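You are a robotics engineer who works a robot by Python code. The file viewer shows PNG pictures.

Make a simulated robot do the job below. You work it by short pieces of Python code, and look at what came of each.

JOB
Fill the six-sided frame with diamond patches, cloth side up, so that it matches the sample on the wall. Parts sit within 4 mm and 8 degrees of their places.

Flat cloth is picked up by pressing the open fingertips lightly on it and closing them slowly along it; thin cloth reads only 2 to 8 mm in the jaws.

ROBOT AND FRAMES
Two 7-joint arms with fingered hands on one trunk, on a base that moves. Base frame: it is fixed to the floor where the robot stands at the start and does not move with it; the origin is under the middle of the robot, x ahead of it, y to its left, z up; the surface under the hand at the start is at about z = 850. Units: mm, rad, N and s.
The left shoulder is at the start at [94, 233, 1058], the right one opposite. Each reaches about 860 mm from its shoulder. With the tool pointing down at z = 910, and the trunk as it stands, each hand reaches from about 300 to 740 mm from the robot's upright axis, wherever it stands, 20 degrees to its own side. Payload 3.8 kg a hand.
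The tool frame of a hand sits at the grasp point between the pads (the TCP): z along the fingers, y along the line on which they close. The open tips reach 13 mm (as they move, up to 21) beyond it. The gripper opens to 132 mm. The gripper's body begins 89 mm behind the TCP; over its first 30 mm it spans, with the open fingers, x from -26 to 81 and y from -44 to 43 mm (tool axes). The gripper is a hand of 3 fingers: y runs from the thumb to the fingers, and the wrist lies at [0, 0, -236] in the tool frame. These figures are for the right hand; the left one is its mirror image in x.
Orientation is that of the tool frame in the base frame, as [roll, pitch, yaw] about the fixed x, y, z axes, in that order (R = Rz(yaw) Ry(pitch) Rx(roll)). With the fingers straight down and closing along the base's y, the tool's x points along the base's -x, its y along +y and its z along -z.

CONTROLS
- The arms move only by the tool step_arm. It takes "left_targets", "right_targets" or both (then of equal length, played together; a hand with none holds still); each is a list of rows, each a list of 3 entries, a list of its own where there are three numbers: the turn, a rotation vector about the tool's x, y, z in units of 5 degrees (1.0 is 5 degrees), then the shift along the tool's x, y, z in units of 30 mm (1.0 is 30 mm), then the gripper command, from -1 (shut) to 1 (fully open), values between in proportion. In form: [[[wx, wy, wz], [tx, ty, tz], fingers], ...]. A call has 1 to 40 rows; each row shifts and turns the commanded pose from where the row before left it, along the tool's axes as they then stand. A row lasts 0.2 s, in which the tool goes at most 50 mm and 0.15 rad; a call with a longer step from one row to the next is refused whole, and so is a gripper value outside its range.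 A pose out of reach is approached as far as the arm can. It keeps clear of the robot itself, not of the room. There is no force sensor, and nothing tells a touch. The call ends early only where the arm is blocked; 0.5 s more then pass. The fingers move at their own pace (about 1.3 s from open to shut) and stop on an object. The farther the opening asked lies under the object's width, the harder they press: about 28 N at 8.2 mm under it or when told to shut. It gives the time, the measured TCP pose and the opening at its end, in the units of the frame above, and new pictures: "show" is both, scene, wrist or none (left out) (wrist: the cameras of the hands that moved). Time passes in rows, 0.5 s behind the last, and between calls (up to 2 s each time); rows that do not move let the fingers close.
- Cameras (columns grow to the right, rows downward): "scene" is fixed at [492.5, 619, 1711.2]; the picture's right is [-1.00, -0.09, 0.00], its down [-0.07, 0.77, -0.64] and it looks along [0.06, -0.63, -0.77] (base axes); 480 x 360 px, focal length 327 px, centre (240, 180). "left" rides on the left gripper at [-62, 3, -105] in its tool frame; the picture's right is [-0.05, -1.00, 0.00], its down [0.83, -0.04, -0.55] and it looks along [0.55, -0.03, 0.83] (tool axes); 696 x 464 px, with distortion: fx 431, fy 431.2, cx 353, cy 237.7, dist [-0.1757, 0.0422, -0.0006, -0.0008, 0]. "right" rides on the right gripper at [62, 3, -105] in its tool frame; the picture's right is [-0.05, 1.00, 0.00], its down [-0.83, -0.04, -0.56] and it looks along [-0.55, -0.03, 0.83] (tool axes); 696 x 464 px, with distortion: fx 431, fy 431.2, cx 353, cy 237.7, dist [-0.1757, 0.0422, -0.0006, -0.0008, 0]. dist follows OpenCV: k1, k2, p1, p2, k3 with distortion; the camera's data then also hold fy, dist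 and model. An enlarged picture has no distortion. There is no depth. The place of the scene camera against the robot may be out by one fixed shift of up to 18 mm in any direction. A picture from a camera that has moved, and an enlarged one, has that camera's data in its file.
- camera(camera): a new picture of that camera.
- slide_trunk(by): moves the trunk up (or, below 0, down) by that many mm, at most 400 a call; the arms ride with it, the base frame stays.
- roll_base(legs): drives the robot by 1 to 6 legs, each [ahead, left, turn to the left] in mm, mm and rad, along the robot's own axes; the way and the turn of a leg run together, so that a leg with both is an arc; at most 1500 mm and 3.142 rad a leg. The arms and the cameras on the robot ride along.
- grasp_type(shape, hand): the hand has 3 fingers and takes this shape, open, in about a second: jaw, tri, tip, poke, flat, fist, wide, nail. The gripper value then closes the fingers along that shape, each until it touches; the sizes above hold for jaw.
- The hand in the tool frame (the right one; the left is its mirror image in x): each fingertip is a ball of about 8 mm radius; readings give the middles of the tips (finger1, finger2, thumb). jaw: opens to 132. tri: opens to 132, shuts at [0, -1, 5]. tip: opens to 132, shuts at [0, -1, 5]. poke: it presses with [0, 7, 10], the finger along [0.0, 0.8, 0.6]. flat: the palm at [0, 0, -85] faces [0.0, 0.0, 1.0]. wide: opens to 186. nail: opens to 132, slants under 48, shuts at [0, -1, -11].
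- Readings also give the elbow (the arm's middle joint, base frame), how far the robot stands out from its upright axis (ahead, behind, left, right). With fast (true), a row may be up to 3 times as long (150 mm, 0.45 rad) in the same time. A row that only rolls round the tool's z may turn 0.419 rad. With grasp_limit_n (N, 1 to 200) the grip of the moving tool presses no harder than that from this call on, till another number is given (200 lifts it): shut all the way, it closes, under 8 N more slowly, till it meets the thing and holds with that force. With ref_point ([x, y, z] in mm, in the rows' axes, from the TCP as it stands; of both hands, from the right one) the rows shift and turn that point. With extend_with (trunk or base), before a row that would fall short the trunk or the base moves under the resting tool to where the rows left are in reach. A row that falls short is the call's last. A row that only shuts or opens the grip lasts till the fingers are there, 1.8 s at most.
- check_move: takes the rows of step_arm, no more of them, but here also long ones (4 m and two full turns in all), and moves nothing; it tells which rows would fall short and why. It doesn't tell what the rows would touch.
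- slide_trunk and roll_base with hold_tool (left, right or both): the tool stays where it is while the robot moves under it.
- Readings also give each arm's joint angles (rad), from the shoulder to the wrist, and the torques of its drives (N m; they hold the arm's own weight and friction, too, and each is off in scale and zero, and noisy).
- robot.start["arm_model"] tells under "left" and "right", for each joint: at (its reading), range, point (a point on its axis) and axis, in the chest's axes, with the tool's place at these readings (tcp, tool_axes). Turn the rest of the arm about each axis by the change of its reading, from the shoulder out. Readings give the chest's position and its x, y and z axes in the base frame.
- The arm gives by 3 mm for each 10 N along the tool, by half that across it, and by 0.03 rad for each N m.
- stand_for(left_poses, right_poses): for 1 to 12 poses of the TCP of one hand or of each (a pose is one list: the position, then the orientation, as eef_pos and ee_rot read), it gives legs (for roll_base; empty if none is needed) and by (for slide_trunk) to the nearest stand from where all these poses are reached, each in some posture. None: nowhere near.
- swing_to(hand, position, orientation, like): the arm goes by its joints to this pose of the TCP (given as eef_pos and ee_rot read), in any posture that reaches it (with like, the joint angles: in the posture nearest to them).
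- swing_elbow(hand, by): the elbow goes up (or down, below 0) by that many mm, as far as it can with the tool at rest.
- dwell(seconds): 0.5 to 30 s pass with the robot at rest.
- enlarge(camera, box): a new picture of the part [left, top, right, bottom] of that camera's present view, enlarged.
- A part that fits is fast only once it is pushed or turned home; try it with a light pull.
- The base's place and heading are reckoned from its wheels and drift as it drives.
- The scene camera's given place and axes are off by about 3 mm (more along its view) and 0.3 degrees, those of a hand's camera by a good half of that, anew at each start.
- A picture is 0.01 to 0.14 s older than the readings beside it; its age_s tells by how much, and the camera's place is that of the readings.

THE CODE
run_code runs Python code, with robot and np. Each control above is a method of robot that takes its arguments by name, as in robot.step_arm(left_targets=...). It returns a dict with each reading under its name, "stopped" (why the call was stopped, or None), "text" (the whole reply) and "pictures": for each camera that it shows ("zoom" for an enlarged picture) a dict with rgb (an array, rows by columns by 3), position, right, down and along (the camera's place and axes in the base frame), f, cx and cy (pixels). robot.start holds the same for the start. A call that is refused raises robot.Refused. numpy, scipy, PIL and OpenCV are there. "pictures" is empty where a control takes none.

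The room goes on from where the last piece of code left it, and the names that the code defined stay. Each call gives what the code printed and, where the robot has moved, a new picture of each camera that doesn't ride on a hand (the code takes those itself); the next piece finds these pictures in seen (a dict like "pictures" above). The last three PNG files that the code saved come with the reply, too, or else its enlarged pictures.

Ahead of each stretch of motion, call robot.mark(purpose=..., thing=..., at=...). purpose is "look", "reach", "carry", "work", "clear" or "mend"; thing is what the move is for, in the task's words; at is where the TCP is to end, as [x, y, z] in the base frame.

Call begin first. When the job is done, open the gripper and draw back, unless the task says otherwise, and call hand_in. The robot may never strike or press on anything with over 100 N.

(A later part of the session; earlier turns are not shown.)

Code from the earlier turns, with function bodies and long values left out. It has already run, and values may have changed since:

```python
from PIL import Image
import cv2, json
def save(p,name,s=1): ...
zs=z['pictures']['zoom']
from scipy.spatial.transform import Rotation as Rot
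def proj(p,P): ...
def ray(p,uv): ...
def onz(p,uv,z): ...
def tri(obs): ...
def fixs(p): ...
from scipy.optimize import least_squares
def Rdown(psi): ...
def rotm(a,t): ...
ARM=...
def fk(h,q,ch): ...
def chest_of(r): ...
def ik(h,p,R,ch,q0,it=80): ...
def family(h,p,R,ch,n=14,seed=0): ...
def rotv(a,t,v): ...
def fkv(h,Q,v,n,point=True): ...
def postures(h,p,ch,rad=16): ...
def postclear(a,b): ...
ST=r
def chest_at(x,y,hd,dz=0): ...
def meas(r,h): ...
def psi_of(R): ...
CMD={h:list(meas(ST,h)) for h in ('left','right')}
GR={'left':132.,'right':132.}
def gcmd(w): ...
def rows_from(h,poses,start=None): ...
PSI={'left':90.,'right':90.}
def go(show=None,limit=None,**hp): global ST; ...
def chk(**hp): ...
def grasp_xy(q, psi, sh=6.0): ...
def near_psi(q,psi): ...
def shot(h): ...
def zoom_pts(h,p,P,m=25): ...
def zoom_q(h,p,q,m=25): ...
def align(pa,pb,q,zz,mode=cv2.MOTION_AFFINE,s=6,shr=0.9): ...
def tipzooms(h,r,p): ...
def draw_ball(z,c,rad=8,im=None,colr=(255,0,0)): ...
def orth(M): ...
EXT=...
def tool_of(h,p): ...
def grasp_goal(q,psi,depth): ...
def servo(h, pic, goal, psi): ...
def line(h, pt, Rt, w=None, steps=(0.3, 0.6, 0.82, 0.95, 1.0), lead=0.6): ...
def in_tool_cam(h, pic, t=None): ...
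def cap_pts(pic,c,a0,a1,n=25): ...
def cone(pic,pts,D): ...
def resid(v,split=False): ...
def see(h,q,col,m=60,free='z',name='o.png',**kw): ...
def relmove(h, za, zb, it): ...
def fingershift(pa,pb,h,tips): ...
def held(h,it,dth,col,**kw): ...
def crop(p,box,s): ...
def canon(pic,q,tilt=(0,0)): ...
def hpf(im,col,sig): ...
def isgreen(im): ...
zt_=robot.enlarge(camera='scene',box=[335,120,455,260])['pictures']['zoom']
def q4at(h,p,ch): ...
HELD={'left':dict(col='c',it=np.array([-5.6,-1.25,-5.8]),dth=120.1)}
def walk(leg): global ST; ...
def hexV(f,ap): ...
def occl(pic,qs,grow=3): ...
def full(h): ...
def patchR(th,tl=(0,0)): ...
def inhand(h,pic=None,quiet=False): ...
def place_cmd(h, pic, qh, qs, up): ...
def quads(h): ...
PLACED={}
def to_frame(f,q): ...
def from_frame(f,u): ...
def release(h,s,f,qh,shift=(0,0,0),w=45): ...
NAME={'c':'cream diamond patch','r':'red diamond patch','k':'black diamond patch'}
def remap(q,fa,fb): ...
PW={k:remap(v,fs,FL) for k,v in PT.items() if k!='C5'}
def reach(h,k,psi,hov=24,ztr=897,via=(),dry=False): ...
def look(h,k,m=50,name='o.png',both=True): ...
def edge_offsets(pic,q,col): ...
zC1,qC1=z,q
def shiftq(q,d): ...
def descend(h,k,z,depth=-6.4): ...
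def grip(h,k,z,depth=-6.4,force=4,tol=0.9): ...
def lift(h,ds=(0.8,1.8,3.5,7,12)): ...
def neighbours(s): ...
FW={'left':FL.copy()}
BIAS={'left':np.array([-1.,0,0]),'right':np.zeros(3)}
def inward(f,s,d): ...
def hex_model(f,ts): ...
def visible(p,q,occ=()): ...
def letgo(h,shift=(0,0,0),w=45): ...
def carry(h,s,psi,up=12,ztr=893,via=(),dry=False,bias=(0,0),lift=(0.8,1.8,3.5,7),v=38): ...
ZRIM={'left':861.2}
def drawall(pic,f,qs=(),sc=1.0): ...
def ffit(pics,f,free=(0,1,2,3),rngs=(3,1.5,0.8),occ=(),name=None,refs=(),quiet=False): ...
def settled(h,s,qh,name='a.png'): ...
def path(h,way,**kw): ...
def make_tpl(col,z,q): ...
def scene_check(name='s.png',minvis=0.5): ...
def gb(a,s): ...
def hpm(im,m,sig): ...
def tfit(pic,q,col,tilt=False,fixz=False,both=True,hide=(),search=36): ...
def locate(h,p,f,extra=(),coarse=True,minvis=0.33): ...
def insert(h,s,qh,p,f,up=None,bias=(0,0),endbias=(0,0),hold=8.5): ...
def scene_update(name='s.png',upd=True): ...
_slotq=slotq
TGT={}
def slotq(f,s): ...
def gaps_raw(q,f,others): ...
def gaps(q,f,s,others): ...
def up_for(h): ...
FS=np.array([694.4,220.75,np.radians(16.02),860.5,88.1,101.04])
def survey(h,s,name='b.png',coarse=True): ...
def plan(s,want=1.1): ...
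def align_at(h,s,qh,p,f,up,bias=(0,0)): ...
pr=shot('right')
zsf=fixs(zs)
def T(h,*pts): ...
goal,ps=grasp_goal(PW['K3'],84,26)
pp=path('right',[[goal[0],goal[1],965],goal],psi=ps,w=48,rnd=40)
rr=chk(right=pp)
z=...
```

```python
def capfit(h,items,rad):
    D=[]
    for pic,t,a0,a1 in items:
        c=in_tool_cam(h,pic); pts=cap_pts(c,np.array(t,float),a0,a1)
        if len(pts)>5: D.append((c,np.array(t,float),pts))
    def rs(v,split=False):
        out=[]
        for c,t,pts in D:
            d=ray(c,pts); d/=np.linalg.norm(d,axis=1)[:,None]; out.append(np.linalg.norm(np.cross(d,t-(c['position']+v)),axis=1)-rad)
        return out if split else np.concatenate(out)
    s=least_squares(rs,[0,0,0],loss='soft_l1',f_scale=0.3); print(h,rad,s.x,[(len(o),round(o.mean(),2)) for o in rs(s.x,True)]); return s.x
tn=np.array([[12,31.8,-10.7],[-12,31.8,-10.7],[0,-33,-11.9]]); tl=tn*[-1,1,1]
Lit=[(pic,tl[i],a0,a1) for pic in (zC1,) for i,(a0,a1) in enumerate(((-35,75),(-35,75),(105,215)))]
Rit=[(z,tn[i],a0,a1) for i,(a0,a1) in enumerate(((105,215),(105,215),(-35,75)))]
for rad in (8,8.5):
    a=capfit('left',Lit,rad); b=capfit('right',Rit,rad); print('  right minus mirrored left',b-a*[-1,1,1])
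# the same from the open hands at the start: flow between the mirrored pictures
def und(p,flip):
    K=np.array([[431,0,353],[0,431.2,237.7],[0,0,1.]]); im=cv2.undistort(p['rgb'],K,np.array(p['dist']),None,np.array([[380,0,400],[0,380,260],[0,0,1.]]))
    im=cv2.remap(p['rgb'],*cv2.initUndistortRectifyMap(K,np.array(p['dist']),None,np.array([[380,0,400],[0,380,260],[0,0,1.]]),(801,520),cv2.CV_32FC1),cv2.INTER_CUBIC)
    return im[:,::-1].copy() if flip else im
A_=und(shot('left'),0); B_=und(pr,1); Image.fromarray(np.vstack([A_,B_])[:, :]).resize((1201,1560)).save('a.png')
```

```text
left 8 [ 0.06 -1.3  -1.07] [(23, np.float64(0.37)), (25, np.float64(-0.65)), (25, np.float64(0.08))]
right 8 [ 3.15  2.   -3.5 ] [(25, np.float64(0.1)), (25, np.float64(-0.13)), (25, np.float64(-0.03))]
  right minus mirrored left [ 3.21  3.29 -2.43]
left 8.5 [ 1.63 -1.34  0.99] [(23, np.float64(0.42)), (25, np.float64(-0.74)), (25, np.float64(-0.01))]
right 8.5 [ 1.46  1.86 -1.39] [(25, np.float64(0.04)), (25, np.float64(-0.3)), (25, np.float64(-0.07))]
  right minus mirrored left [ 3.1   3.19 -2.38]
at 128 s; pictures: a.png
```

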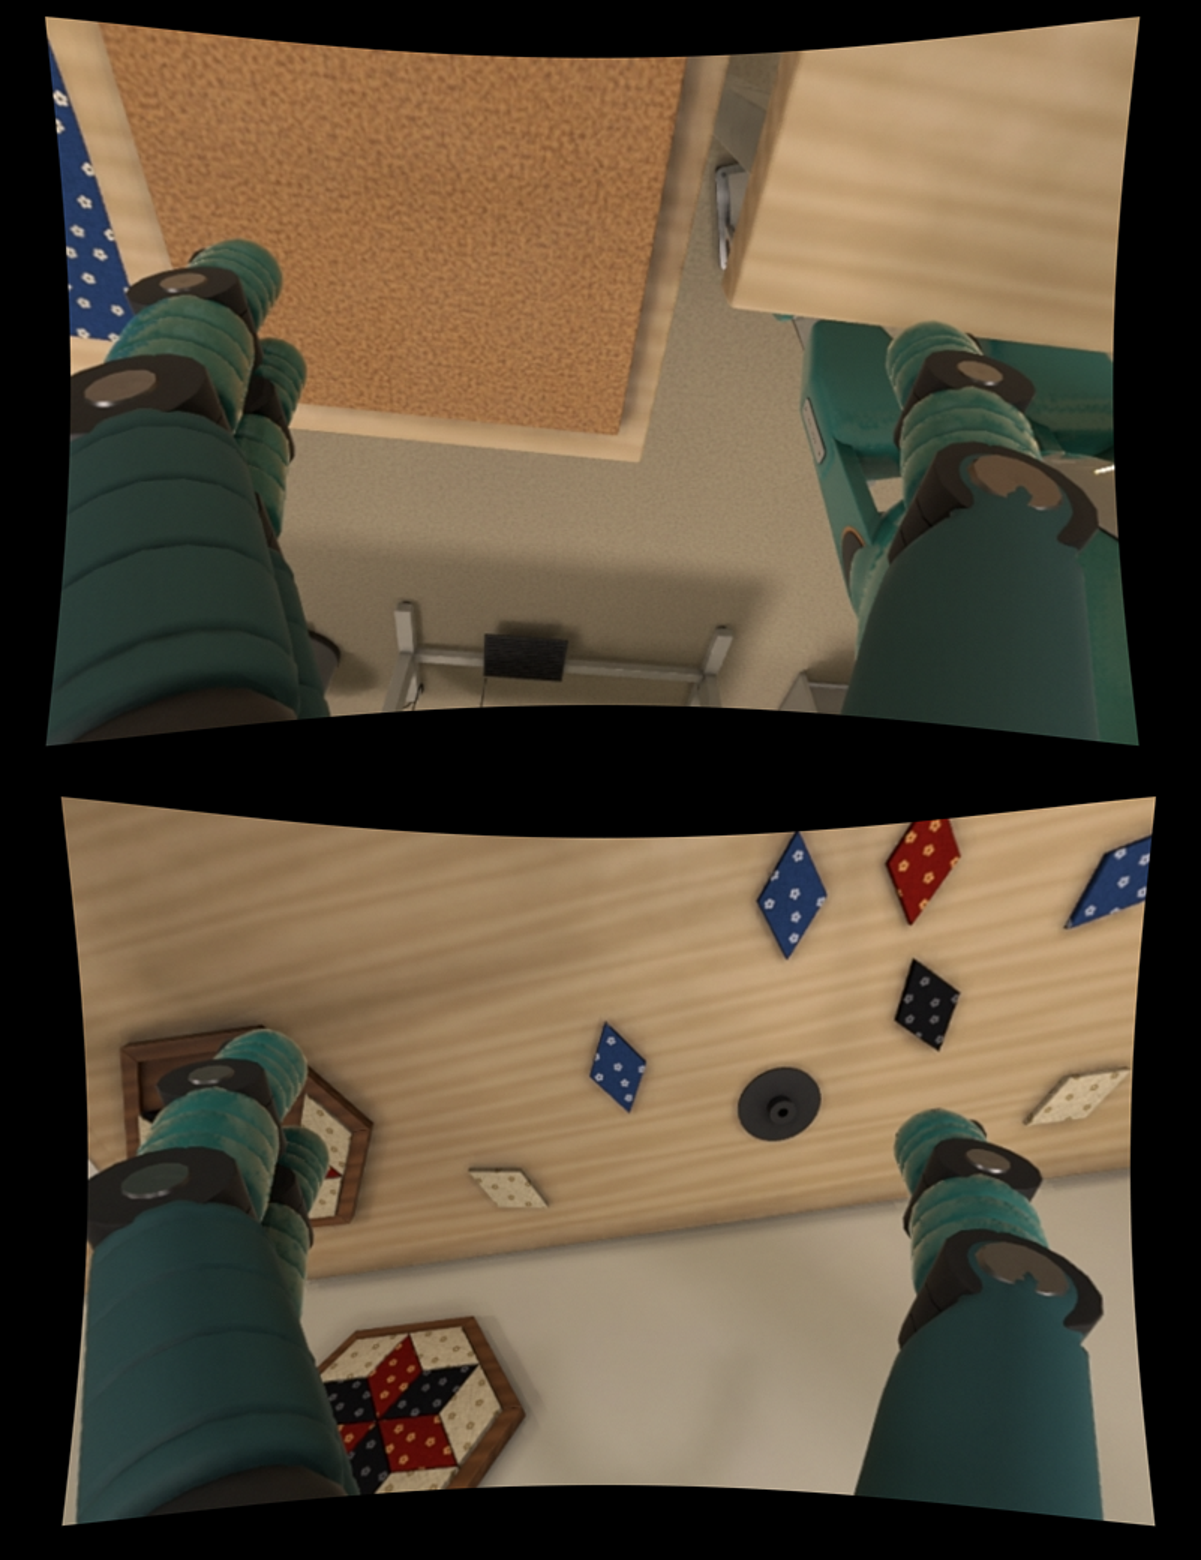

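```python
DEL={'right':np.array([2.5,2.2,-2.0])}; EXT['right'][0]=np.array([62.,3,-105])+DEL['right']
def fixcam(h,p):
    if h not in DEL: return p
    R=tool_of(h,p)[1]; return dict(p,position=p['position']+R@DEL[h])
def shot(h): return fixcam(h,robot.camera(camera=h)['pictures'][h])
def enl(h,box): return fixcam(h,robot.enlarge(camera=h,box=box)['pictures']['zoom'])
def zoom_pts(h,p,P,m=25):
    uv=proj(p,np.array(P,float)); H,W=p['rgb'].shape[:2]; l,t=np.nanmin(uv,0)-m; rr,b=np.nanmax(uv,0)+m
    return enl(h,[int(max(l,0)),int(max(t,0)),int(min(rr,W)),int(min(b,H))])
def quads(h): return [enl(h,b) for b in ([0,0,360,240],[336,0,696,240],[0,224,360,464],[336,224,696,464])]
q,z,it=look('right','K3',both=False,name=None)
r=descend('right','K3',z,depth=-6.8)
q,z,it=look('right','K3',both=False)
```

```text
K3 [ 506.69 -344.91  856.13] -36.1 0.99 in tool [-5.42  2.71 26.21] psi-th 120.09
right n 4 pos [ 499.2 -345.1  848.7] err [-1.3 -2.5 -0.3] rot err [-0.09 -0.14 -0.06] psi 84.0 w 48.3 tips [[11.6, 31.2, -10.7], [-11.8, 32.4, -11.0], [0.2, -33.9, -11.9]] q [0.476, 1.845, -0.648, 1.913, -1.45, 1.068, 1.955] elbow [238.3, -389.2, 1225.3]
K3 [ 506.24 -345.65  856.43] -35.9 0.99 in tool [-6.36 -0.71 -8.28] psi-th 119.8
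at 130 s; pictures: scene, o.png
```

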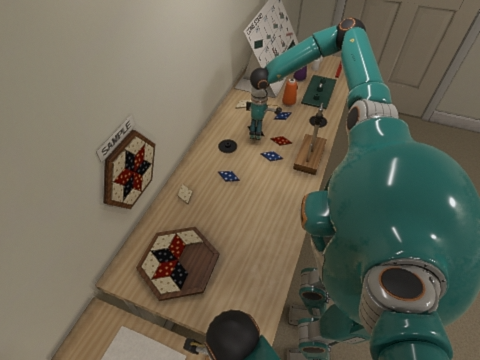

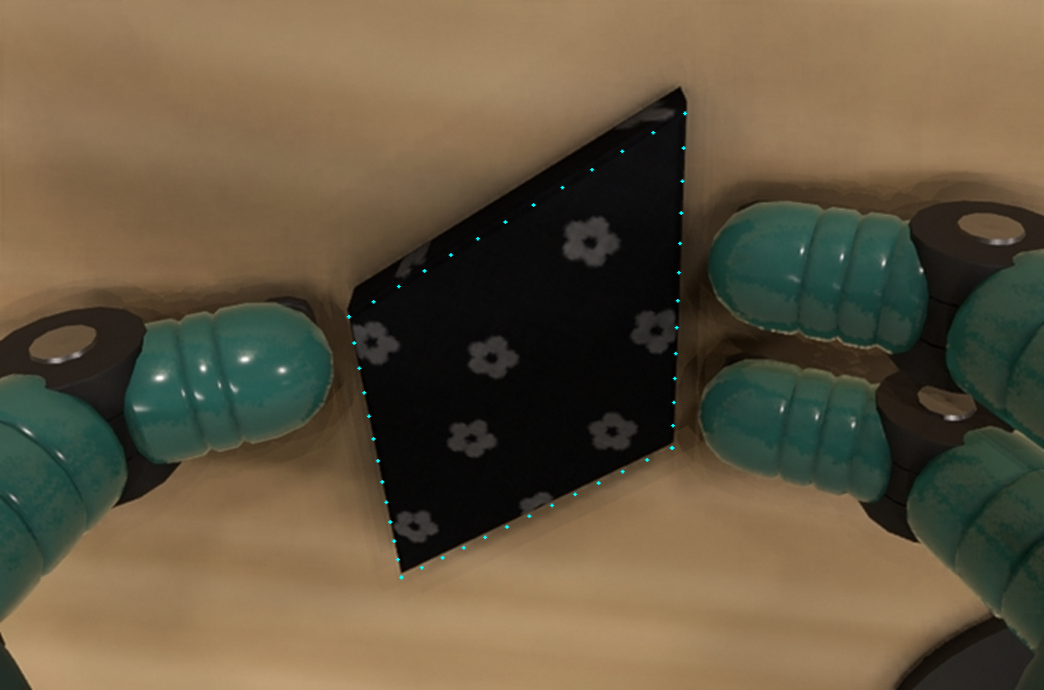

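```python
r=grip('right','K3',z,depth=-6.6,force=7.5)
r=lift('right',ds=(0.6,1.2,1.9,2.8,4.5,8,13))
```

```text
right n 2 pos [ 499.5 -343.4  848.7] err [-1.3 -0.8 -2. ] rot err [-0.15 -0.06  0.03] psi 84.1 w 35.9 tips [[12.0, 25.4, -10.4], [-11.8, 24.7, -11.0], [0.2, -28.3, -12.4]] q [0.483, 1.836, -0.644, 1.911, -1.454, 1.089, 1.953] elbow [238.9, -386.6, 1223.0]
K3 [ 506.11 -344.23  857.24] -36.0 0.99 in tool [-5.45 -0.68 -7.15] psi-th 120.3
right n 7 pos [ 500.6 -341.5  862.9] err [-0.2  1.1 -0.8] rot err [-0.15 -0.06  0.03] psi 84.1 w 35.2 tips [[11.4, 26.3, -10.9], [-11.8, 24.7, -11.0], [-0.2, -27.1, -11.8]] q [0.489, 1.868, -0.634, 1.922, -1.422, 1.096, 1.946] elbow [236.7, -384.6, 1232.5]
in hand [-5.57 -0.43 -6.57] 120.32 tilt [0.2 0. ] 0.99
at 133 s; pictures: scene, a.png
```

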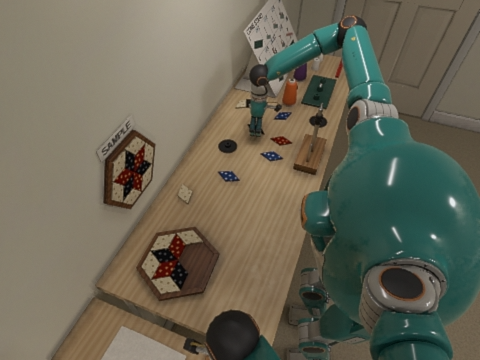

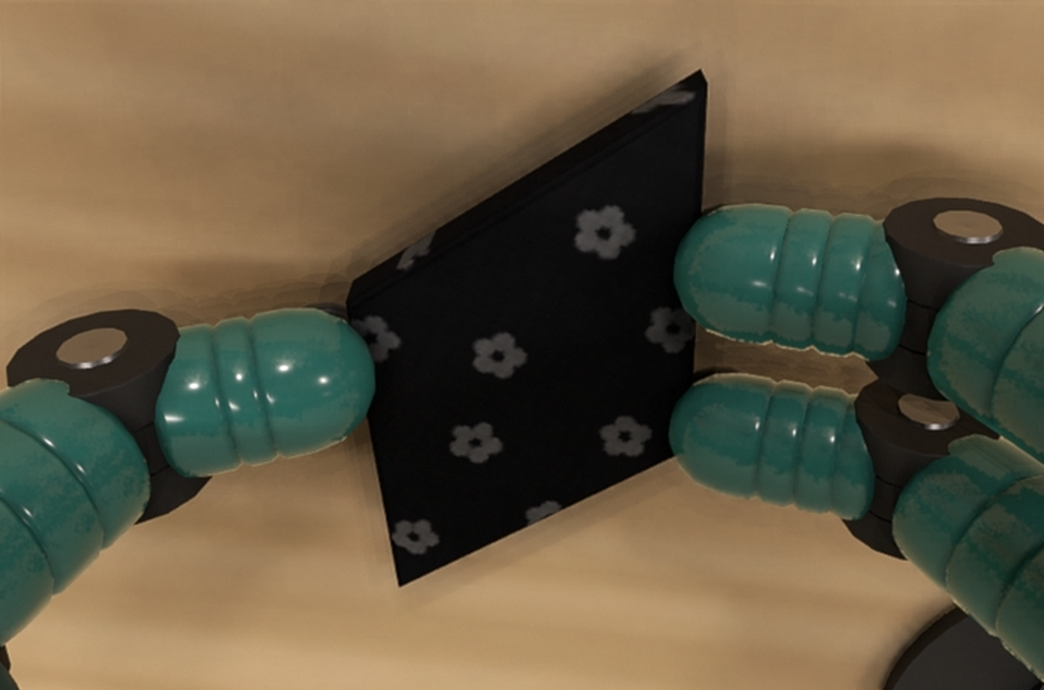

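```python
def plan(s,want=1.1):
    f=FS; oth={k:from_frame(f,v[1]) for k,v in PLACED.items()}; q0=_slotq(f,s)
    da=[((oth[k][2]-_slotq(f,k)[2]+np.pi/2)%np.pi-np.pi/2) for k in neighbours(s) if k in oth]; q0[2]+=np.sum(da)/(len(da)+1)
    rad=-inward(f,s,1)
    def G(v): return np.concatenate([g for n,nm,g in gaps_raw(q0+[v[0],v[1],0,0,0],f,oth) if g is not None])
    r=least_squares(lambda v:np.r_[G(v)-want,0.25*v[0],0.25*v[1],(3*max(0,abs(v@rad)-0.2) if s[0]=='k' else 0)],[0,0.]); q=q0+[*r.x,0,0,0]
    TGT[s]=to_frame(f,q); print('target',s,'shift',r.x[:2],gaps(q,f,s,oth))
plan('k4',want=1.0)
FW['right']=np.array([692,215.5,np.radians(15.7),860.8,88.1,101.1]); ZRIM['right']=861.0; BIAS['right']=np.array([0,0,0.])
def carry2(h,s,psi,up=13,zhi=950,via=(),bias=(0,0),lift=(),turn=(0.1,0.92),dry=False,zend=905):
    H=HELD[h]
    if 'R' not in H: H['it']=np.r_[H['it'][:2],-6.0]; H['R']=Rdown(0).T@patchR(np.radians(-H['dth']))
    qs=slotq(FW[h],s); th=qs[2]+np.pi*np.round((np.radians(psi-H['dth'])-qs[2])/np.pi); ps=np.degrees(th)+H['dth']
    Rg=patchR(th)@H['R'].T; Pg=np.array([qs[0]+bias[0],qs[1]+bias[1],qs[3]+up])-Rg@H['it']+BIAS[h]; p0,R0=CMD[h]
    pre=[(p0+[0,0,d],R0,0) for d in lift]; keep=CMD[h]
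    if pre: CMD[h]=[pre[-1][0],R0]
    pp=pre+path(h,[[p0[0],p0[1],zhi]]+list(via)+[[Pg[0],Pg[1],zend],Pg],psi=ps,Rend=Rg,w=0,rnd=30,v0=9,v=40,v1=8,turn=turn); CMD[h]=keep
    r=chk(**{h:pp})
    if dry or 'every row is in reach' not in r['text']: return pp
    robot.mark(purpose='carry',thing=NAME[H['col']],at=(Pg-[0,0,up-3]).tolist())
    return go(**{h:pp})
aw=np.array([np.cos(np.radians(136)),np.sin(np.radians(136))])
r=carry2('right','k4',166,up=16,zhi=945,via=[[585,-70,950]],bias=2*aw)
qh,p,f=survey('right','k4')
```

```text
target k4 shift [ 0.32 -0.39] [(-74, 'j4', [1.2, 0.9]), (-14, 'k5', [0.9, 1.1]), (106, 'free'), (166, 'free')]
21 rows: every row is in reach
right fingertips at the last pose, as now bent (base frame): [[630.0, 174.0, 884.0], [637.0, 197.0, 884.0], [684.0, 173.0, 885.0]]
right n 21 pos [657.5 178.4 873.3] err [-0.9 -1.3 -0. ] rot err [-0.1  -0.14  0.12] psi 166.1 w 35.1 tips [[11.9, 25.5, -11.5], [-11.8, 24.7, -11.0], [-0.2, -27.1, -11.8]] q [1.581, 0.41, -1.154, 1.424, -1.799, 1.632, 1.484] elbow [534.7, -91.3, 1096.2]
in hand [-5.64 -0.35 -5.54] 120.14 tilt [ 0.7 -1.5] 0.99
frame [692.37 215.65 861.7 ] 15.83 1:24/-0.05 2:15/-0.01 3:24/0.04 4:23/-0.81 6:40/-0.01 7:55/-0.09 8:16/0.11 10:40/0.04 11:25/0.18 13:8/-0.14 14:14/0.19 15:14/0.57 16:5/0.12 17:14/-0.64
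  ref j1 xy at model height [0.1  0.51] deg 0.11 dz 0.47 0.97 1.0
  ref j4 xy at model height [-0.26 -0.05] deg -0.05 dz 0.9 0.96 1.0
  ref k0 xy at model height [0.27 0.27] deg -0.08 dz 0.39 0.88 0.47
  ref k1 xy at model height [0.17 0.44] deg -0.06 dz 0.1 0.99 1.0
  ref k2 xy at model height [-0.09  0.42] deg -0.02 dz -0.26 0.99 0.98
to place [  1.98  -2.06  -0.22 -13.94] gaps [(106, 'free'), (166, 'free'), (-74, 'j4', [3.5, 3.4]), (-14, 'k5', [3.3, 3.7])]
at 137 s; pictures: scene, b.png
```

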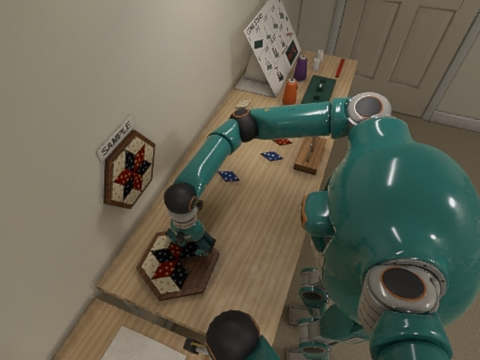

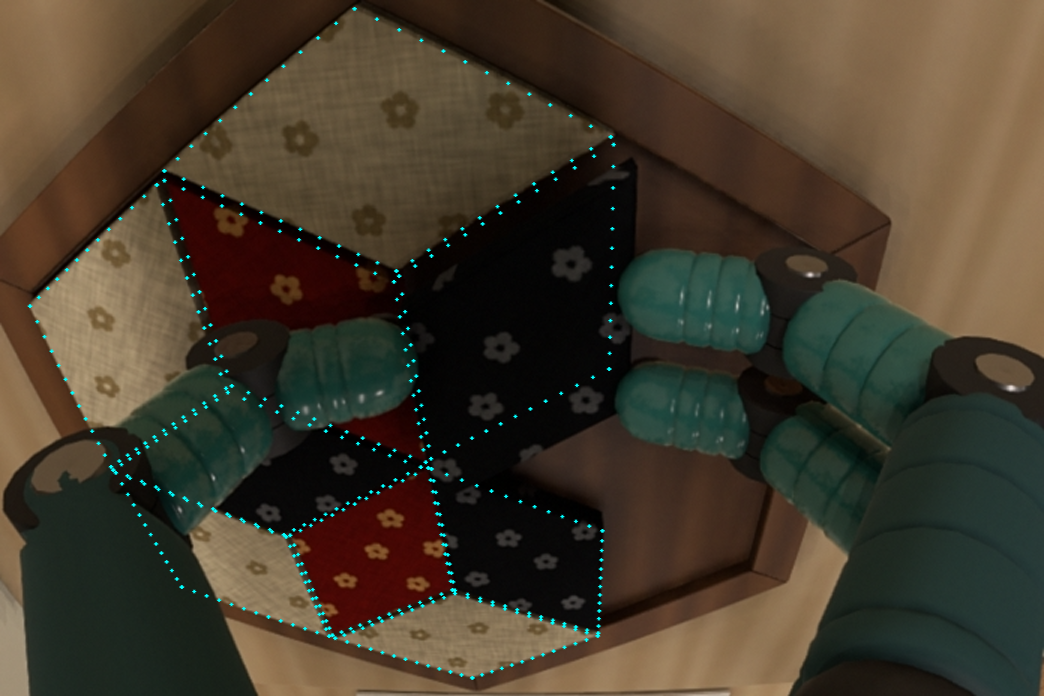

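```python
def up_for(h): return ((-2.2 if h=='left' else -2.5)-HELD[h]['it'][2])+0.9
r=insert('right','k4',qh,p,f,bias=1.8*aw,hold=9.5)
qh,p,f=survey('right','k4',coarse=False)
```

```text
to go [  1.98  -2.06 -10.  ] turn -0.22
right n 5 pos [659.2 178.1 863. ] err [-1.   0.4 -0.3] rot err [0.15 0.   0.05] psi 165.9 w 35.4 tips [[12.9, 26.1, -11.2], [-12.4, 26.1, -11.4], [-0.2, -27.1, -11.8]] q [1.566, 0.403, -1.152, 1.388, -1.789, 1.62, 1.454] elbow [533.5, -93.2, 1094.2]
in hand [-5.63 -0.18 -5.69] 120.15 tilt [ 0.4 -0.3] 0.99
frame [691.38 216.87 862.36] 15.86 1:24/-0.06 2:16/-0.26 3:19/0.16 4:23/-0.65 6:38/0.09 7:55/-0.10 8:16/-0.01 10:37/-0.07 11:14/0.00 13:8/-0.17 14:14/0.07 15:14/0.14 16:7/0.09 17:7/-0.45
  ref j1 xy at model height [0.13 0.49] deg 0.17 dz 0.46 0.97 0.95
  ref j4 xy at model height [-0.18 -0.34] deg -0.21 dz 0.36 0.93 1.0
  ref k0 xy at model height [0.22 0.1 ] deg 0.01 dz 0.26 0.95 0.61
  ref k5 xy at model height [ 0.14 -0.08] deg 0.03 dz 0.01 0.82 0.44
  ref k1 xy at model height [0.16 0.3 ] deg 0.01 dz 0.21 0.99 1.0
  ref k2 xy at model height [-0.08  0.24] deg -0.02 dz -0.08 0.99 1.0
to place [-0.36  0.28  0.09 -4.3 ] gaps [(106, 'free'), (166, 'free'), (-74, 'j4', [0.8, 0.5]), (-14, 'k5', [0.5, 0.6])]
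at 139 s; pictures: scene, b.png
```

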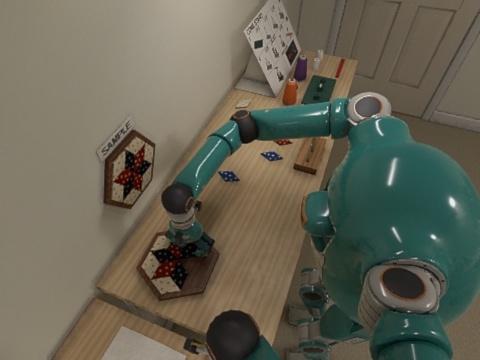

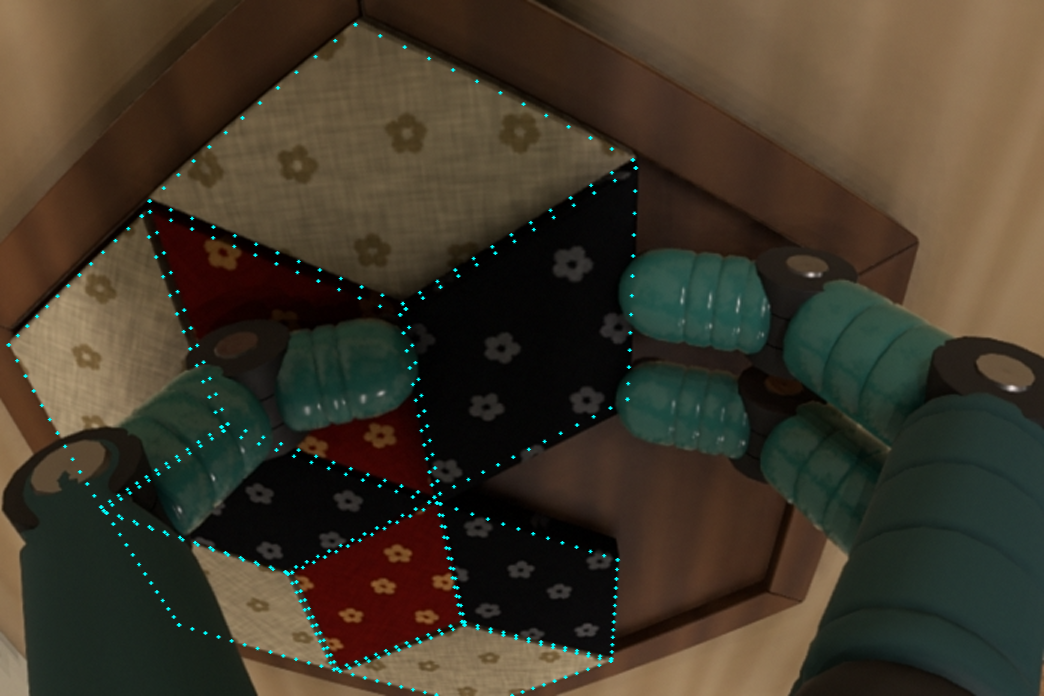

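```python
r=letgo('right',(0,0,-0.4)); f,q=settled('right','k4',qh+[0,0,0,-4.3,0])
POST=np.array([305,-225.])
def simulate(h,q0,poses,ch,gain=0.0,qrest=None,W=None):
    A=ARM[h]; q=np.array(q0,float); lo,hi=A['rng'][:,0],A['rng'][:,1]; p0,R0,_,_=fk(h,q,ch); off=p0-poses[0][0]; out=[]; W=np.ones(7) if W is None else W
    for (pa,Ra,_),(pb,Rb,_) in zip(poses[:-1],poses[1:]):
        rv=Rot.from_matrix(Rb@Ra.T).as_rotvec()
        for u in np.linspace(.2,1,5):
            p=pa+(pb-pa)*u+off; R=Rot.from_rotvec(rv*u).as_matrix()@Ra
            for it_ in range(3):
                pp_,RR,pts,axs=fk(h,q,ch); e=np.r_[(p-pp_)/1000,Rot.from_matrix(R@RR.T).as_rotvec()]; J=np.vstack([np.cross(axs,pp_-pts).T/1000,axs.T])*W
                Ji=J.T@np.linalg.inv(J@J.T+1e-6*np.eye(6)); dq=W*(Ji@e)
                if gain and it_==0: dq+=W*((np.eye(7)-Ji@J)@(gain*(qrest-q)))
                q=np.clip(q+dq,lo,hi)
        out.append((q.copy(),fk(h,q,ch)[2]+0,pb,Rb))
    return out
def clear(pts,P,R):
    def seg(a,b,rad):
        X=a+np.linspace(0,1,30)[:,None]*(b-a); return np.min(np.hypot(np.linalg.norm(X[:,:2]-POST,axis=1),np.maximum(X[:,2]-1083,0)))-rad-8
    return round(seg(pts[1],pts[3],50)),round(seg(pts[3],pts[5],45)),round(seg(pts[5],P,48)),round(seg(P+R@[0,0,-105],P+R@[68,0,-105],25)-8)
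ch2=chest_of(ST); qK=[0.489,1.868,-0.634,1.922,-1.422,1.096,1.946]
keep=(CMD['right'],PSI['right']); CMD['right']=[np.array([500.8,-342.6,863.7]),Rdown(84.1)]; PSI['right']=84.1
old=[(CMD['right'][0],CMD['right'][1],0)]+path('right',[[500.8,-342.6,945],[585,-70,950],[658.4,179.7,905],[658.4,179.7,873.3]],psi=166.1,rnd=30,v0=9,v=40,v1=8,turn=(0.1,0.92))
CMD['right'],PSI['right']=keep
mid=ARM['right']['rng'].mean(1)
for gain in (0,0.005,0.02):
    o=simulate('right',qK,old,ch2,gain,mid); print(gain,o[-1][0],o[-1][1][3],'min clear',np.min([clear(x[1],x[2],x[3]) for x in o],0),[int(x[1][3][2]) for x in o])
print('real [1.581, 0.41, -1.154, 1.424, -1.799, 1.632, 1.484] [534.7, -91.3, 1096.2]')
```

```text
right n 2 pos [659.7 178.7 863.4] err [-0.5  1.   0.5] rot err [-0.06 -0.12  0.05] psi 165.9 w 43.2 tips [[12.7, 30.4, -10.8], [-11.6, 30.8, -11.6], [0.2, -31.5, -12.3]] q [1.564, 0.407, -1.152, 1.391, -1.789, 1.62, 1.454] elbow [532.0, -93.0, 1095.3]
frame [690.66 217.63 862.77] 15.84 1:24/-0.04 2:19/-0.18 3:21/0.14 4:23/-0.59 6:40/-0.01 7:55/-0.05 8:17/0.07 10:39/-0.02 11:13/-0.02 13:7/-0.17 14:14/0.22 15:9/0.27 16:9/-0.02 17:8/-0.49
  ref j1 xy at model height [0.17 0.52] deg 0.08 dz 0.48 0.97 0.94
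  ref j4 xy at model height [-0.16 -0.28] deg -0.2 dz 0.59 0.96 1.0
  ref k0 xy at model height [0.27 0.13] deg -0.0 dz 0.19 0.96 0.7
  ref k5 xy at model height [ 0.37 -0.14] deg 0.05 dz 0.05 0.88 0.44
  ref k1 xy at model height [0.2  0.31] deg -0.03 dz 0.12 1.0 1.0
  ref k2 xy at model height [-0.04  0.32] deg -0.04 dz -0.04 0.99 1.0
placed k4 off (x,y,deg,z) [ 0.18  0.03 -0.13  0.15] tilt [ 0.1 -0.1] 0.99 gaps [(106, 'free'), (166, 'free'), (-74, 'j4', [1.2, 0.8]), (-14, 'k5', [0.8, 0.9])]
0 [ 1.51  0.38 -1.05  1.42 -1.89  1.71  1.46] [ 529.07  -88.87 1075.88] min clear [ -5  91 166 118] [1240, 1255, 1274, 1263, 1228, 1190, 1160, 1138, 1122, 1110, 1101, 1094, 1089, 1087, 1086, 1088, 1088, 1085, 1079, 1076, 1075]
0.005 [ 1.58  0.41 -1.16  1.43 -1.8   1.62  1.49] [ 534.4   -93.02 1098.37] min clear [ -3  92 166 118] [1240, 1255, 1275, 1264, 1226, 1189, 1160, 1139, 1125, 1115, 1108, 1102, 1099, 1098, 1099, 1102, 1103, 1102, 1098, 1096, 1098]
0.02 [ 1.71  0.46 -1.35  1.43 -1.64  1.47  1.51] [ 540.51  -93.97 1139.32] min clear [  3  94 166 118] [1239, 1255, 1276, 1264, 1223, 1186, 1161, 1144, 1133, 1127, 1123, 1121, 1121, 1122, 1126, 1130, 1134, 1134, 1133, 1135, 1139]
real [1.581, 0.41, -1.154, 1.424, -1.799, 1.632, 1.484] [534.7, -91.3, 1096.2]
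at 140 s; pictures: scene, a.png
```

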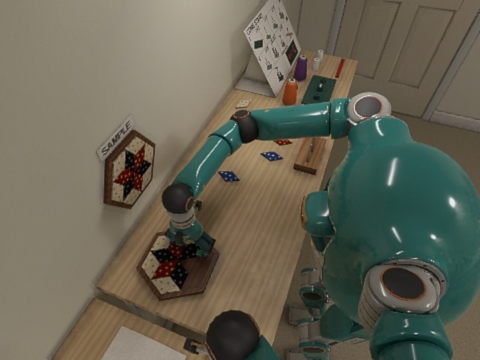

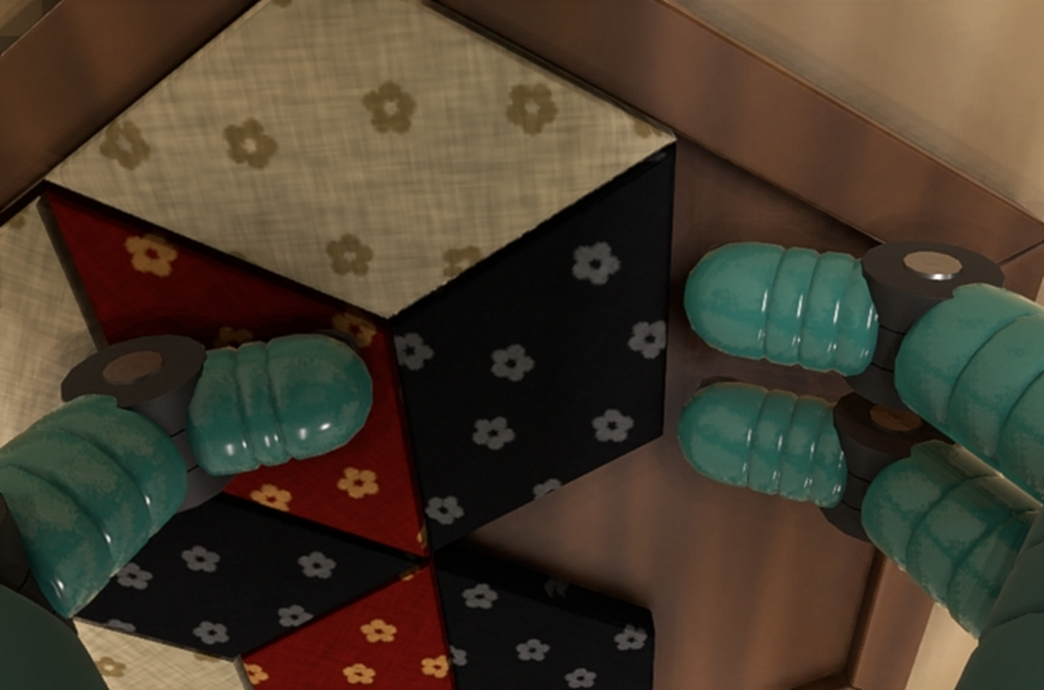

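```python
zt2=robot.enlarge(camera='scene',box=[335,120,455,260])['pictures']['zoom']
Image.fromarray(np.hstack([zt_['rgb'][:170,:130],zt2['rgb'][:170,:130]])).resize((1170,765),Image.LANCZOS).save('a.png')
zs_=robot.enlarge(camera='scene',box=[270,90,370,180])['pictures']['zoom']; save(zs_,'b.png',2)
print(onz(fixs(zs_),[(0,0)],850), fk('right',np.array(ST['right_joint angles']),ch2)[2].round())
```

```text
[[ 507.05 -615.83  850.  ]] [[ 198.   -5. 1151.]
 [ 218.  -70. 1165.]
 [ 311.  -85. 1143.]
 [ 533.  -93. 1093.]
 [ 594.  -14. 1091.]
 [ 666.  175. 1100.]
 [ 664.  176. 1045.]]
at 140 s; pictures: a.png, b.png
```

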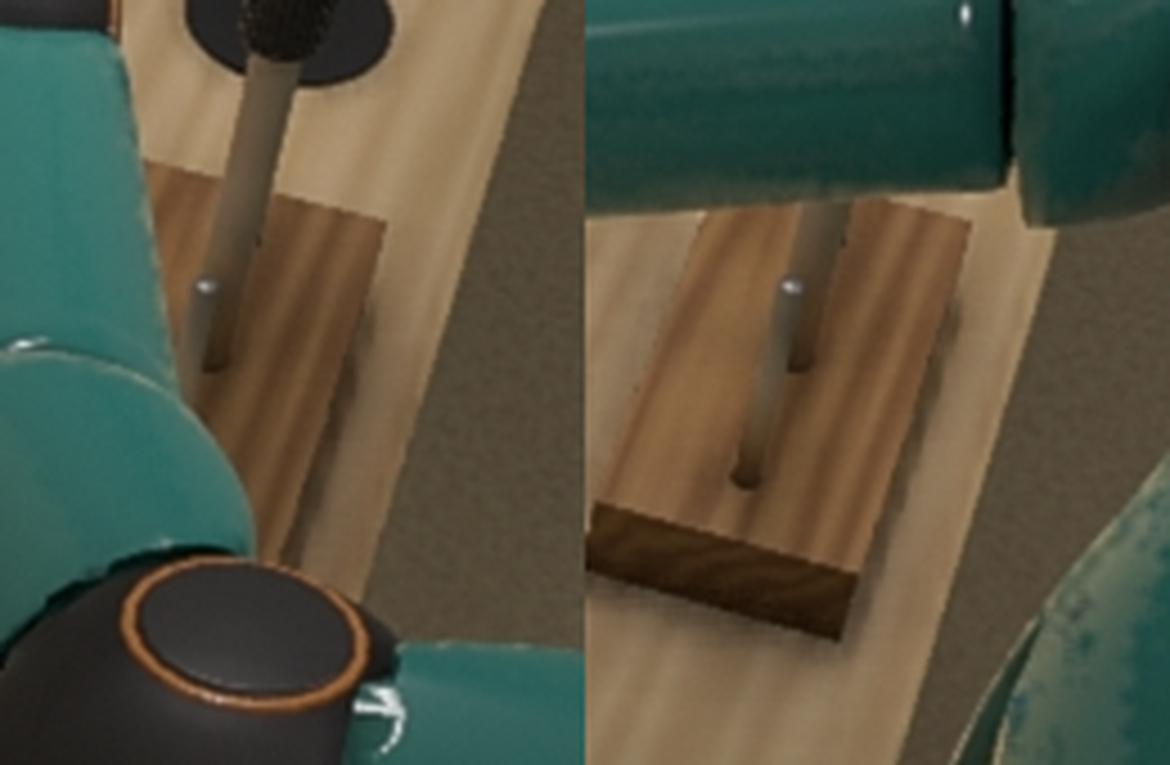

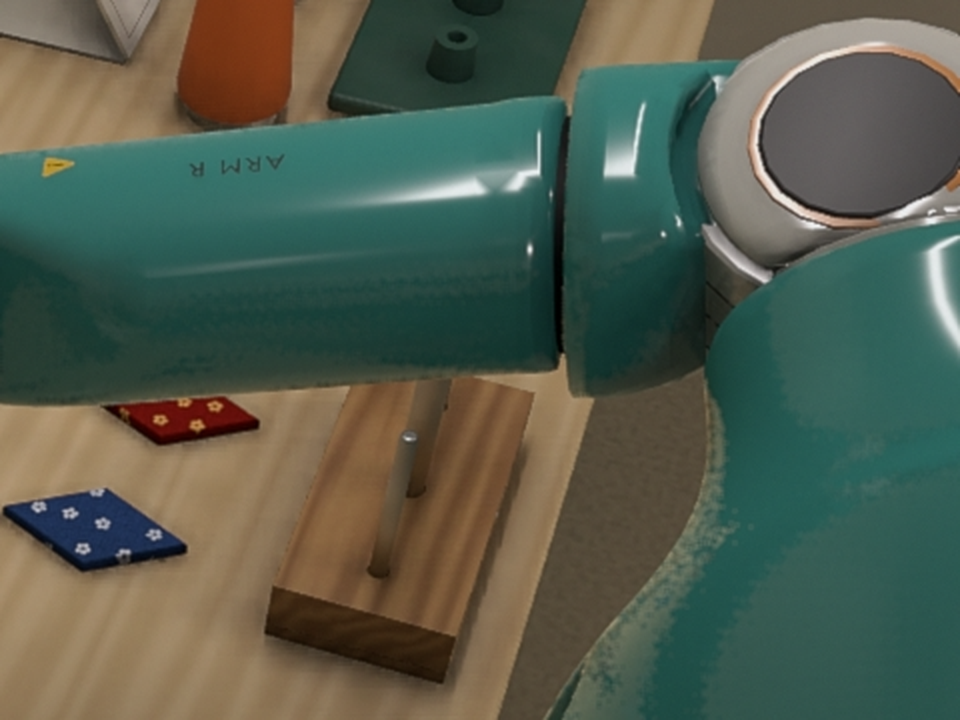

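```python
p=robot.camera(camera='scene')['pictures']['scene']; save(p,'s.png',2)
pr=shot('right'); save(pr,'a.png',1.3)
```

```text
at 140 s; pictures: s.png, a.png
```

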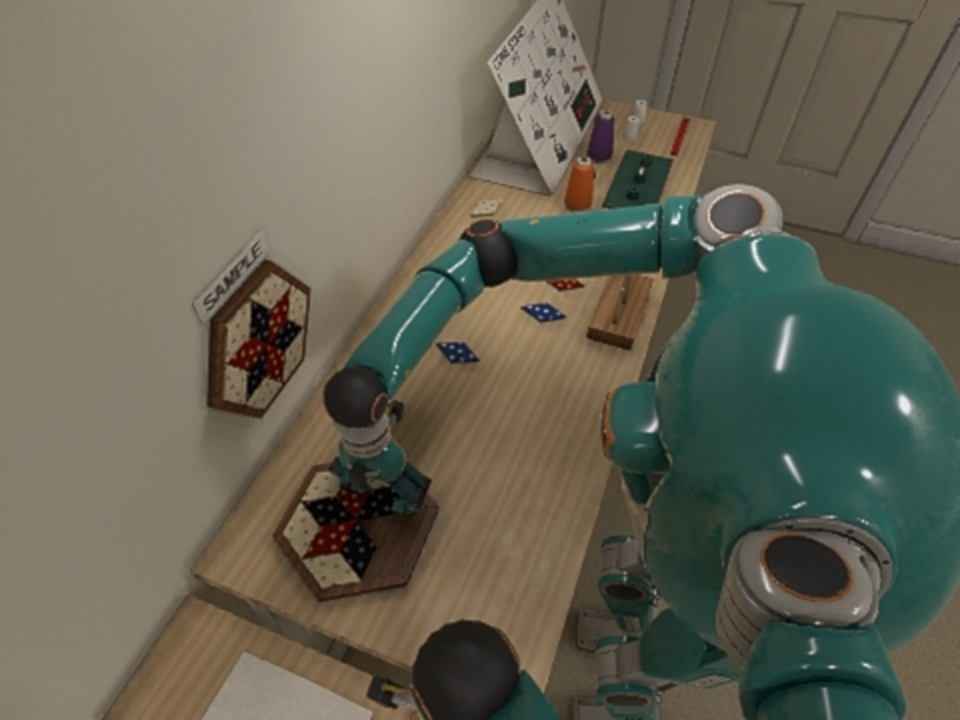

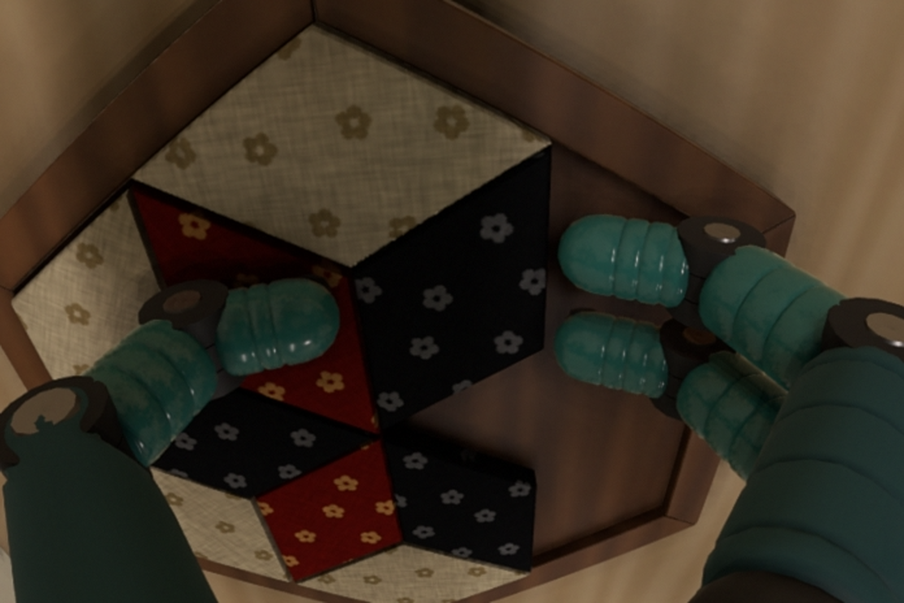

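```python
h='right'
q0=np.array(ST['right_joint angles']); print(q0, ARM[h]['rng'].round(2).tolist())
print({k:v for k,v in ST.items() if 'chest' in k})
def swing_sim(h,q,by,ch):
    q=np.array(q,float); P0,R0,pts,_=fk(h,q,ch); z0=pts[3][2]; lo,hi=ARM[h]['rng'][:,0],ARM[h]['rng'][:,1]
    for i in range(600):
        P,R,pts,axs=fk(h,q,ch); J=np.vstack([np.cross(axs,P-pts).T/1000,axs.T]); n=np.linalg.svd(J)[2][-1]
        dz=(fk(h,q+1e-3*n,ch)[2][3][2]-pts[3][2])/1e-3
        rem=z0+by-pts[3][2]
        if abs(rem)<1 or abs(dz)<5: break
        e=np.r_[(P0-P)/1000,Rot.from_matrix(R0@R.T).as_rotvec()]
        q2=q+n*np.clip(rem/dz,-.01,.01)+np.linalg.pinv(J)@e
        if (q2<lo).any() or (q2>hi).any(): print('limit'); break
        q=q2
    return q
print(fk(h,q0,ch2)[2].round(0))
```

```text
[ 1.56  0.41 -1.15  1.39 -1.79  1.62  1.45] [[-1.15, 2.97], [-0.4, 2.57], [-2.57, 2.57], [0.03, 2.51], [-2.86, 2.86], [-2.01, 2.01], [-3.0, 3.0]]
{'chest position': [188.6, 169.4, 1156.5], 'chest axes': [[0.9649, -0.0577, -0.256], [0.0597, 0.9982, 0.0], [0.2556, -0.0153, 0.9667]]}
[[ 198.   -5. 1151.]
 [ 218.  -70. 1165.]
 [ 311.  -85. 1143.]
 [ 533.  -93. 1093.]
 [ 594.  -14. 1091.]
 [ 666.  175. 1100.]
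 [ 664.  176. 1045.]]
at 140 s; pictures: none, as the robot has not moved
```

```python
def trip(q,start,psi0,goalP,psi1,zhi,w=48,zend=905,via=()):
    keep=CMD['right'],PSI['right']
    CMD['right']=[np.array(start,float),Rdown(psi0)]; PSI['right']=psi0
    pp=path('right',[[start[0],start[1],zhi]]+list(via)+[[goalP[0],goalP[1],zend],goalP],psi=psi1,w=w,rnd=25,v0=10,turn=(0.1,0.9))
    poses=[(np.array(start,float),Rdown(psi0),w)]+pp; CMD['right'],PSI['right']=keep
    out=simulate('right',q,poses,ch2,0.005,mid); cl=np.array([clear(x[1],x[2],x[3]) for x in out]); Q=np.array([x[0] for x in out])
    lo,hi=ARM['right']['rng'].T; mg=np.minimum(Q-lo,hi-Q).min(0)
    print('   n',len(pp),'clear',cl.min(0),'margin',mg.round(2),'qend',Q[-1].round(2),'elbow',out[-1][1][3].round(0))
    return Q[-1],out
for by in (0,80,130,180):
  for pk,pl in ((108,106),(228,226)):
    print('by',by,'psi',pk)
    p0=CMD['right'][0]; up=p0+[0,0,40]
    q=simulate('right',q0,[(p0,CMD['right'][1],45),(up,CMD['right'][1],45)],ch2,0.005,mid)[-1][0]
    q=swing_sim('right',q,by,ch2) if by else q
    q,o=trip(q,up,166,[408,-301,850],pk,930,zend=915)
    q,o=trip(q,[408,-301,850],pk,[648,227,870],pl,930)
```

```text
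by 0 psi 108
   n 19 clear [19 64 71 46] margin [1.32 0.34 1.42 0.11 1.14 0.31 1.05] qend [ 0.73  2.12 -1.12  2.29 -1.53  0.79  1.69] elbow [ 202. -364. 1295.]
   n 21 clear [-6 67 70 34] margin [1.34 0.28 1.39 0.1  1.05 0.22 0.31] qend [ 1.62  0.29 -1.17  1.33 -1.8   1.62  2.57] elbow [ 535.  -51. 1100.]
by 0 psi 228
   n 19 clear [22 64 71 86] margin [1.32 0.34 1.39 0.11 1.14 0.31 1.46] qend [ 0.76  2.12 -1.15  2.29 -1.53  0.8  -0.4 ] elbow [ 200. -365. 1293.]
   n 21 clear [-3 67 70 85] margin [1.32 0.29 1.36 0.09 1.08 0.24 2.4 ] qend [ 1.64  0.3  -1.21  1.33 -1.77  1.59  0.49] elbow [ 537.  -51. 1108.]
by 80 psi 108
   n 19 clear [63 63 71 46] margin [1.05 0.37 0.98 0.09 1.27 0.63 1.06] qend [ 1.2   2.1  -1.55  2.3  -1.59  0.89  1.69] elbow [ 186. -372. 1276.]
   n 21 clear [23 65 70 34] margin [1.25 0.34 1.05 0.08 1.16 0.38 0.29] qend [ 1.7   0.32 -1.29  1.33 -1.69  1.52  2.59] elbow [ 539.  -52. 1125.]
by 80 psi 228
   n 19 clear [60 63 71 86] margin [1.05 0.37 1.01 0.09 1.27 0.63 1.47] qend [ 1.16  2.1  -1.52  2.3  -1.59  0.88 -0.4 ] elbow [ 187. -372. 1277.]
   n 21 clear [22 66 70 85] margin [1.25 0.34 1.08 0.08 1.17 0.37 2.39] qend [ 1.7   0.32 -1.3   1.33 -1.69  1.52  0.5 ] elbow [ 540.  -52. 1126.]
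by 130 psi 108
   n 19 clear [86 61 71 46] margin [0.83 0.35 0.61 0.1  1.22 0.78 1.08] qend [ 1.56  2.11 -1.89  2.3  -1.64  0.96  1.69] elbow [ 175. -376. 1261.]
   n 21 clear [46 64 70 34] margin [1.17 0.34 0.74 0.07 1.26 0.5  0.29] qend [ 1.77  0.34 -1.4   1.34 -1.59  1.44  2.6 ] elbow [ 542.  -50. 1148.]
by 130 psi 228
   n 19 clear [81 62 71 86] margin [0.85 0.36 0.72 0.1  1.23 0.79 1.52] qend [ 1.46  2.1  -1.79  2.3  -1.63  0.94 -0.4 ] elbow [ 179. -375. 1265.]
   n 21 clear [40 64 70 85] margin [1.19 0.35 0.83 0.07 1.24 0.47 2.38] qend [ 1.76  0.33 -1.38  1.34 -1.62  1.46  0.5 ] elbow [ 541.  -51. 1142.]
by 180 psi 108
   n 19 clear [97 57 71 46] margin [0.38 0.25 0.   0.12 1.14 0.59 1.12] qend [ 2.08  2.18 -2.34  2.28 -1.71  1.09  1.67] elbow [ 155. -380. 1228.]
   n 21 clear [74 60 70 34] margin [0.92 0.31 0.3  0.07 1.18 0.67 0.3 ] qend [ 1.9   0.35 -1.58  1.34 -1.43  1.3   2.59] elbow [ 542.  -43. 1184.]
by 180 psi 228
   n 19 clear [98 58 71 86] margin [0.5  0.27 0.1  0.12 1.16 0.63 1.69] qend [ 1.99  2.16 -2.27  2.28 -1.7   1.06 -0.42] elbow [ 160. -379. 1236.]
   n 21 clear [70 61 70 85] margin [1.02 0.32 0.38 0.07 1.2  0.63 2.39] qend [ 1.86  0.35 -1.54  1.34 -1.47  1.33  0.5 ] elbow [ 542.  -45. 1175.]
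at 140 s; pictures: none, as the robot has not moved
```

```python
h='right'; p0,R0=CMD[h]
robot.mark(purpose='clear',thing=NAME['k'],at=(p0+[0,0,45]).tolist())
r=go(right=[(p0+[0,0,d],R0,45) for d in (3,10,24,39,45)])
robot.mark(purpose='reach',thing=NAME['r'],at=[408,-301,850])
r=robot.swing_elbow(hand='right',by=130); ST=r
print(r['text'][:300]); print(r['right_joint angles'],r['right_elbow'],meas(r,h)[0],CMD[h][0])
```

```text
right n 5 pos [660.4 176.5 908.2] err [ 0.2 -1.2  0.3] rot err [ 0.09 -0.22 -0.06] psi 165.9 w 43.3 tips [[12.7, 30.4, -10.8], [-11.6, 30.8, -11.6], [-0.1, -31.9, -11.3]] q [1.627, 0.431, -1.108, 1.414, -1.73, 1.686, 1.47] elbow [538.0, -92.7, 1115.9]
time_s: 142.8
left_eef_pos: [504.2, 494.9, 1000.3]
left_ee_rot: [3.139, 0.001, 2.928]
left_grip_width: 131.8
left_shape: nail
left_fingertips: [[-13.0, 74.4, 5.8], [12.5, 73.6, 4.9], [0.6, -74.9, 3.9]]
left_joint angles: [1.733, 1.939, -1.36, 2.398, -1.279, 1.436, -0.892]
left_joint torques: [5.47, 
[2.054, 0.489, -1.766, 1.412, -1.185, 1.192, 1.41] [535.5, -72.1, 1246.8] [659.5 176.8 908.2] [660.2  177.69 907.94]
at 143 s; pictures: scene
```

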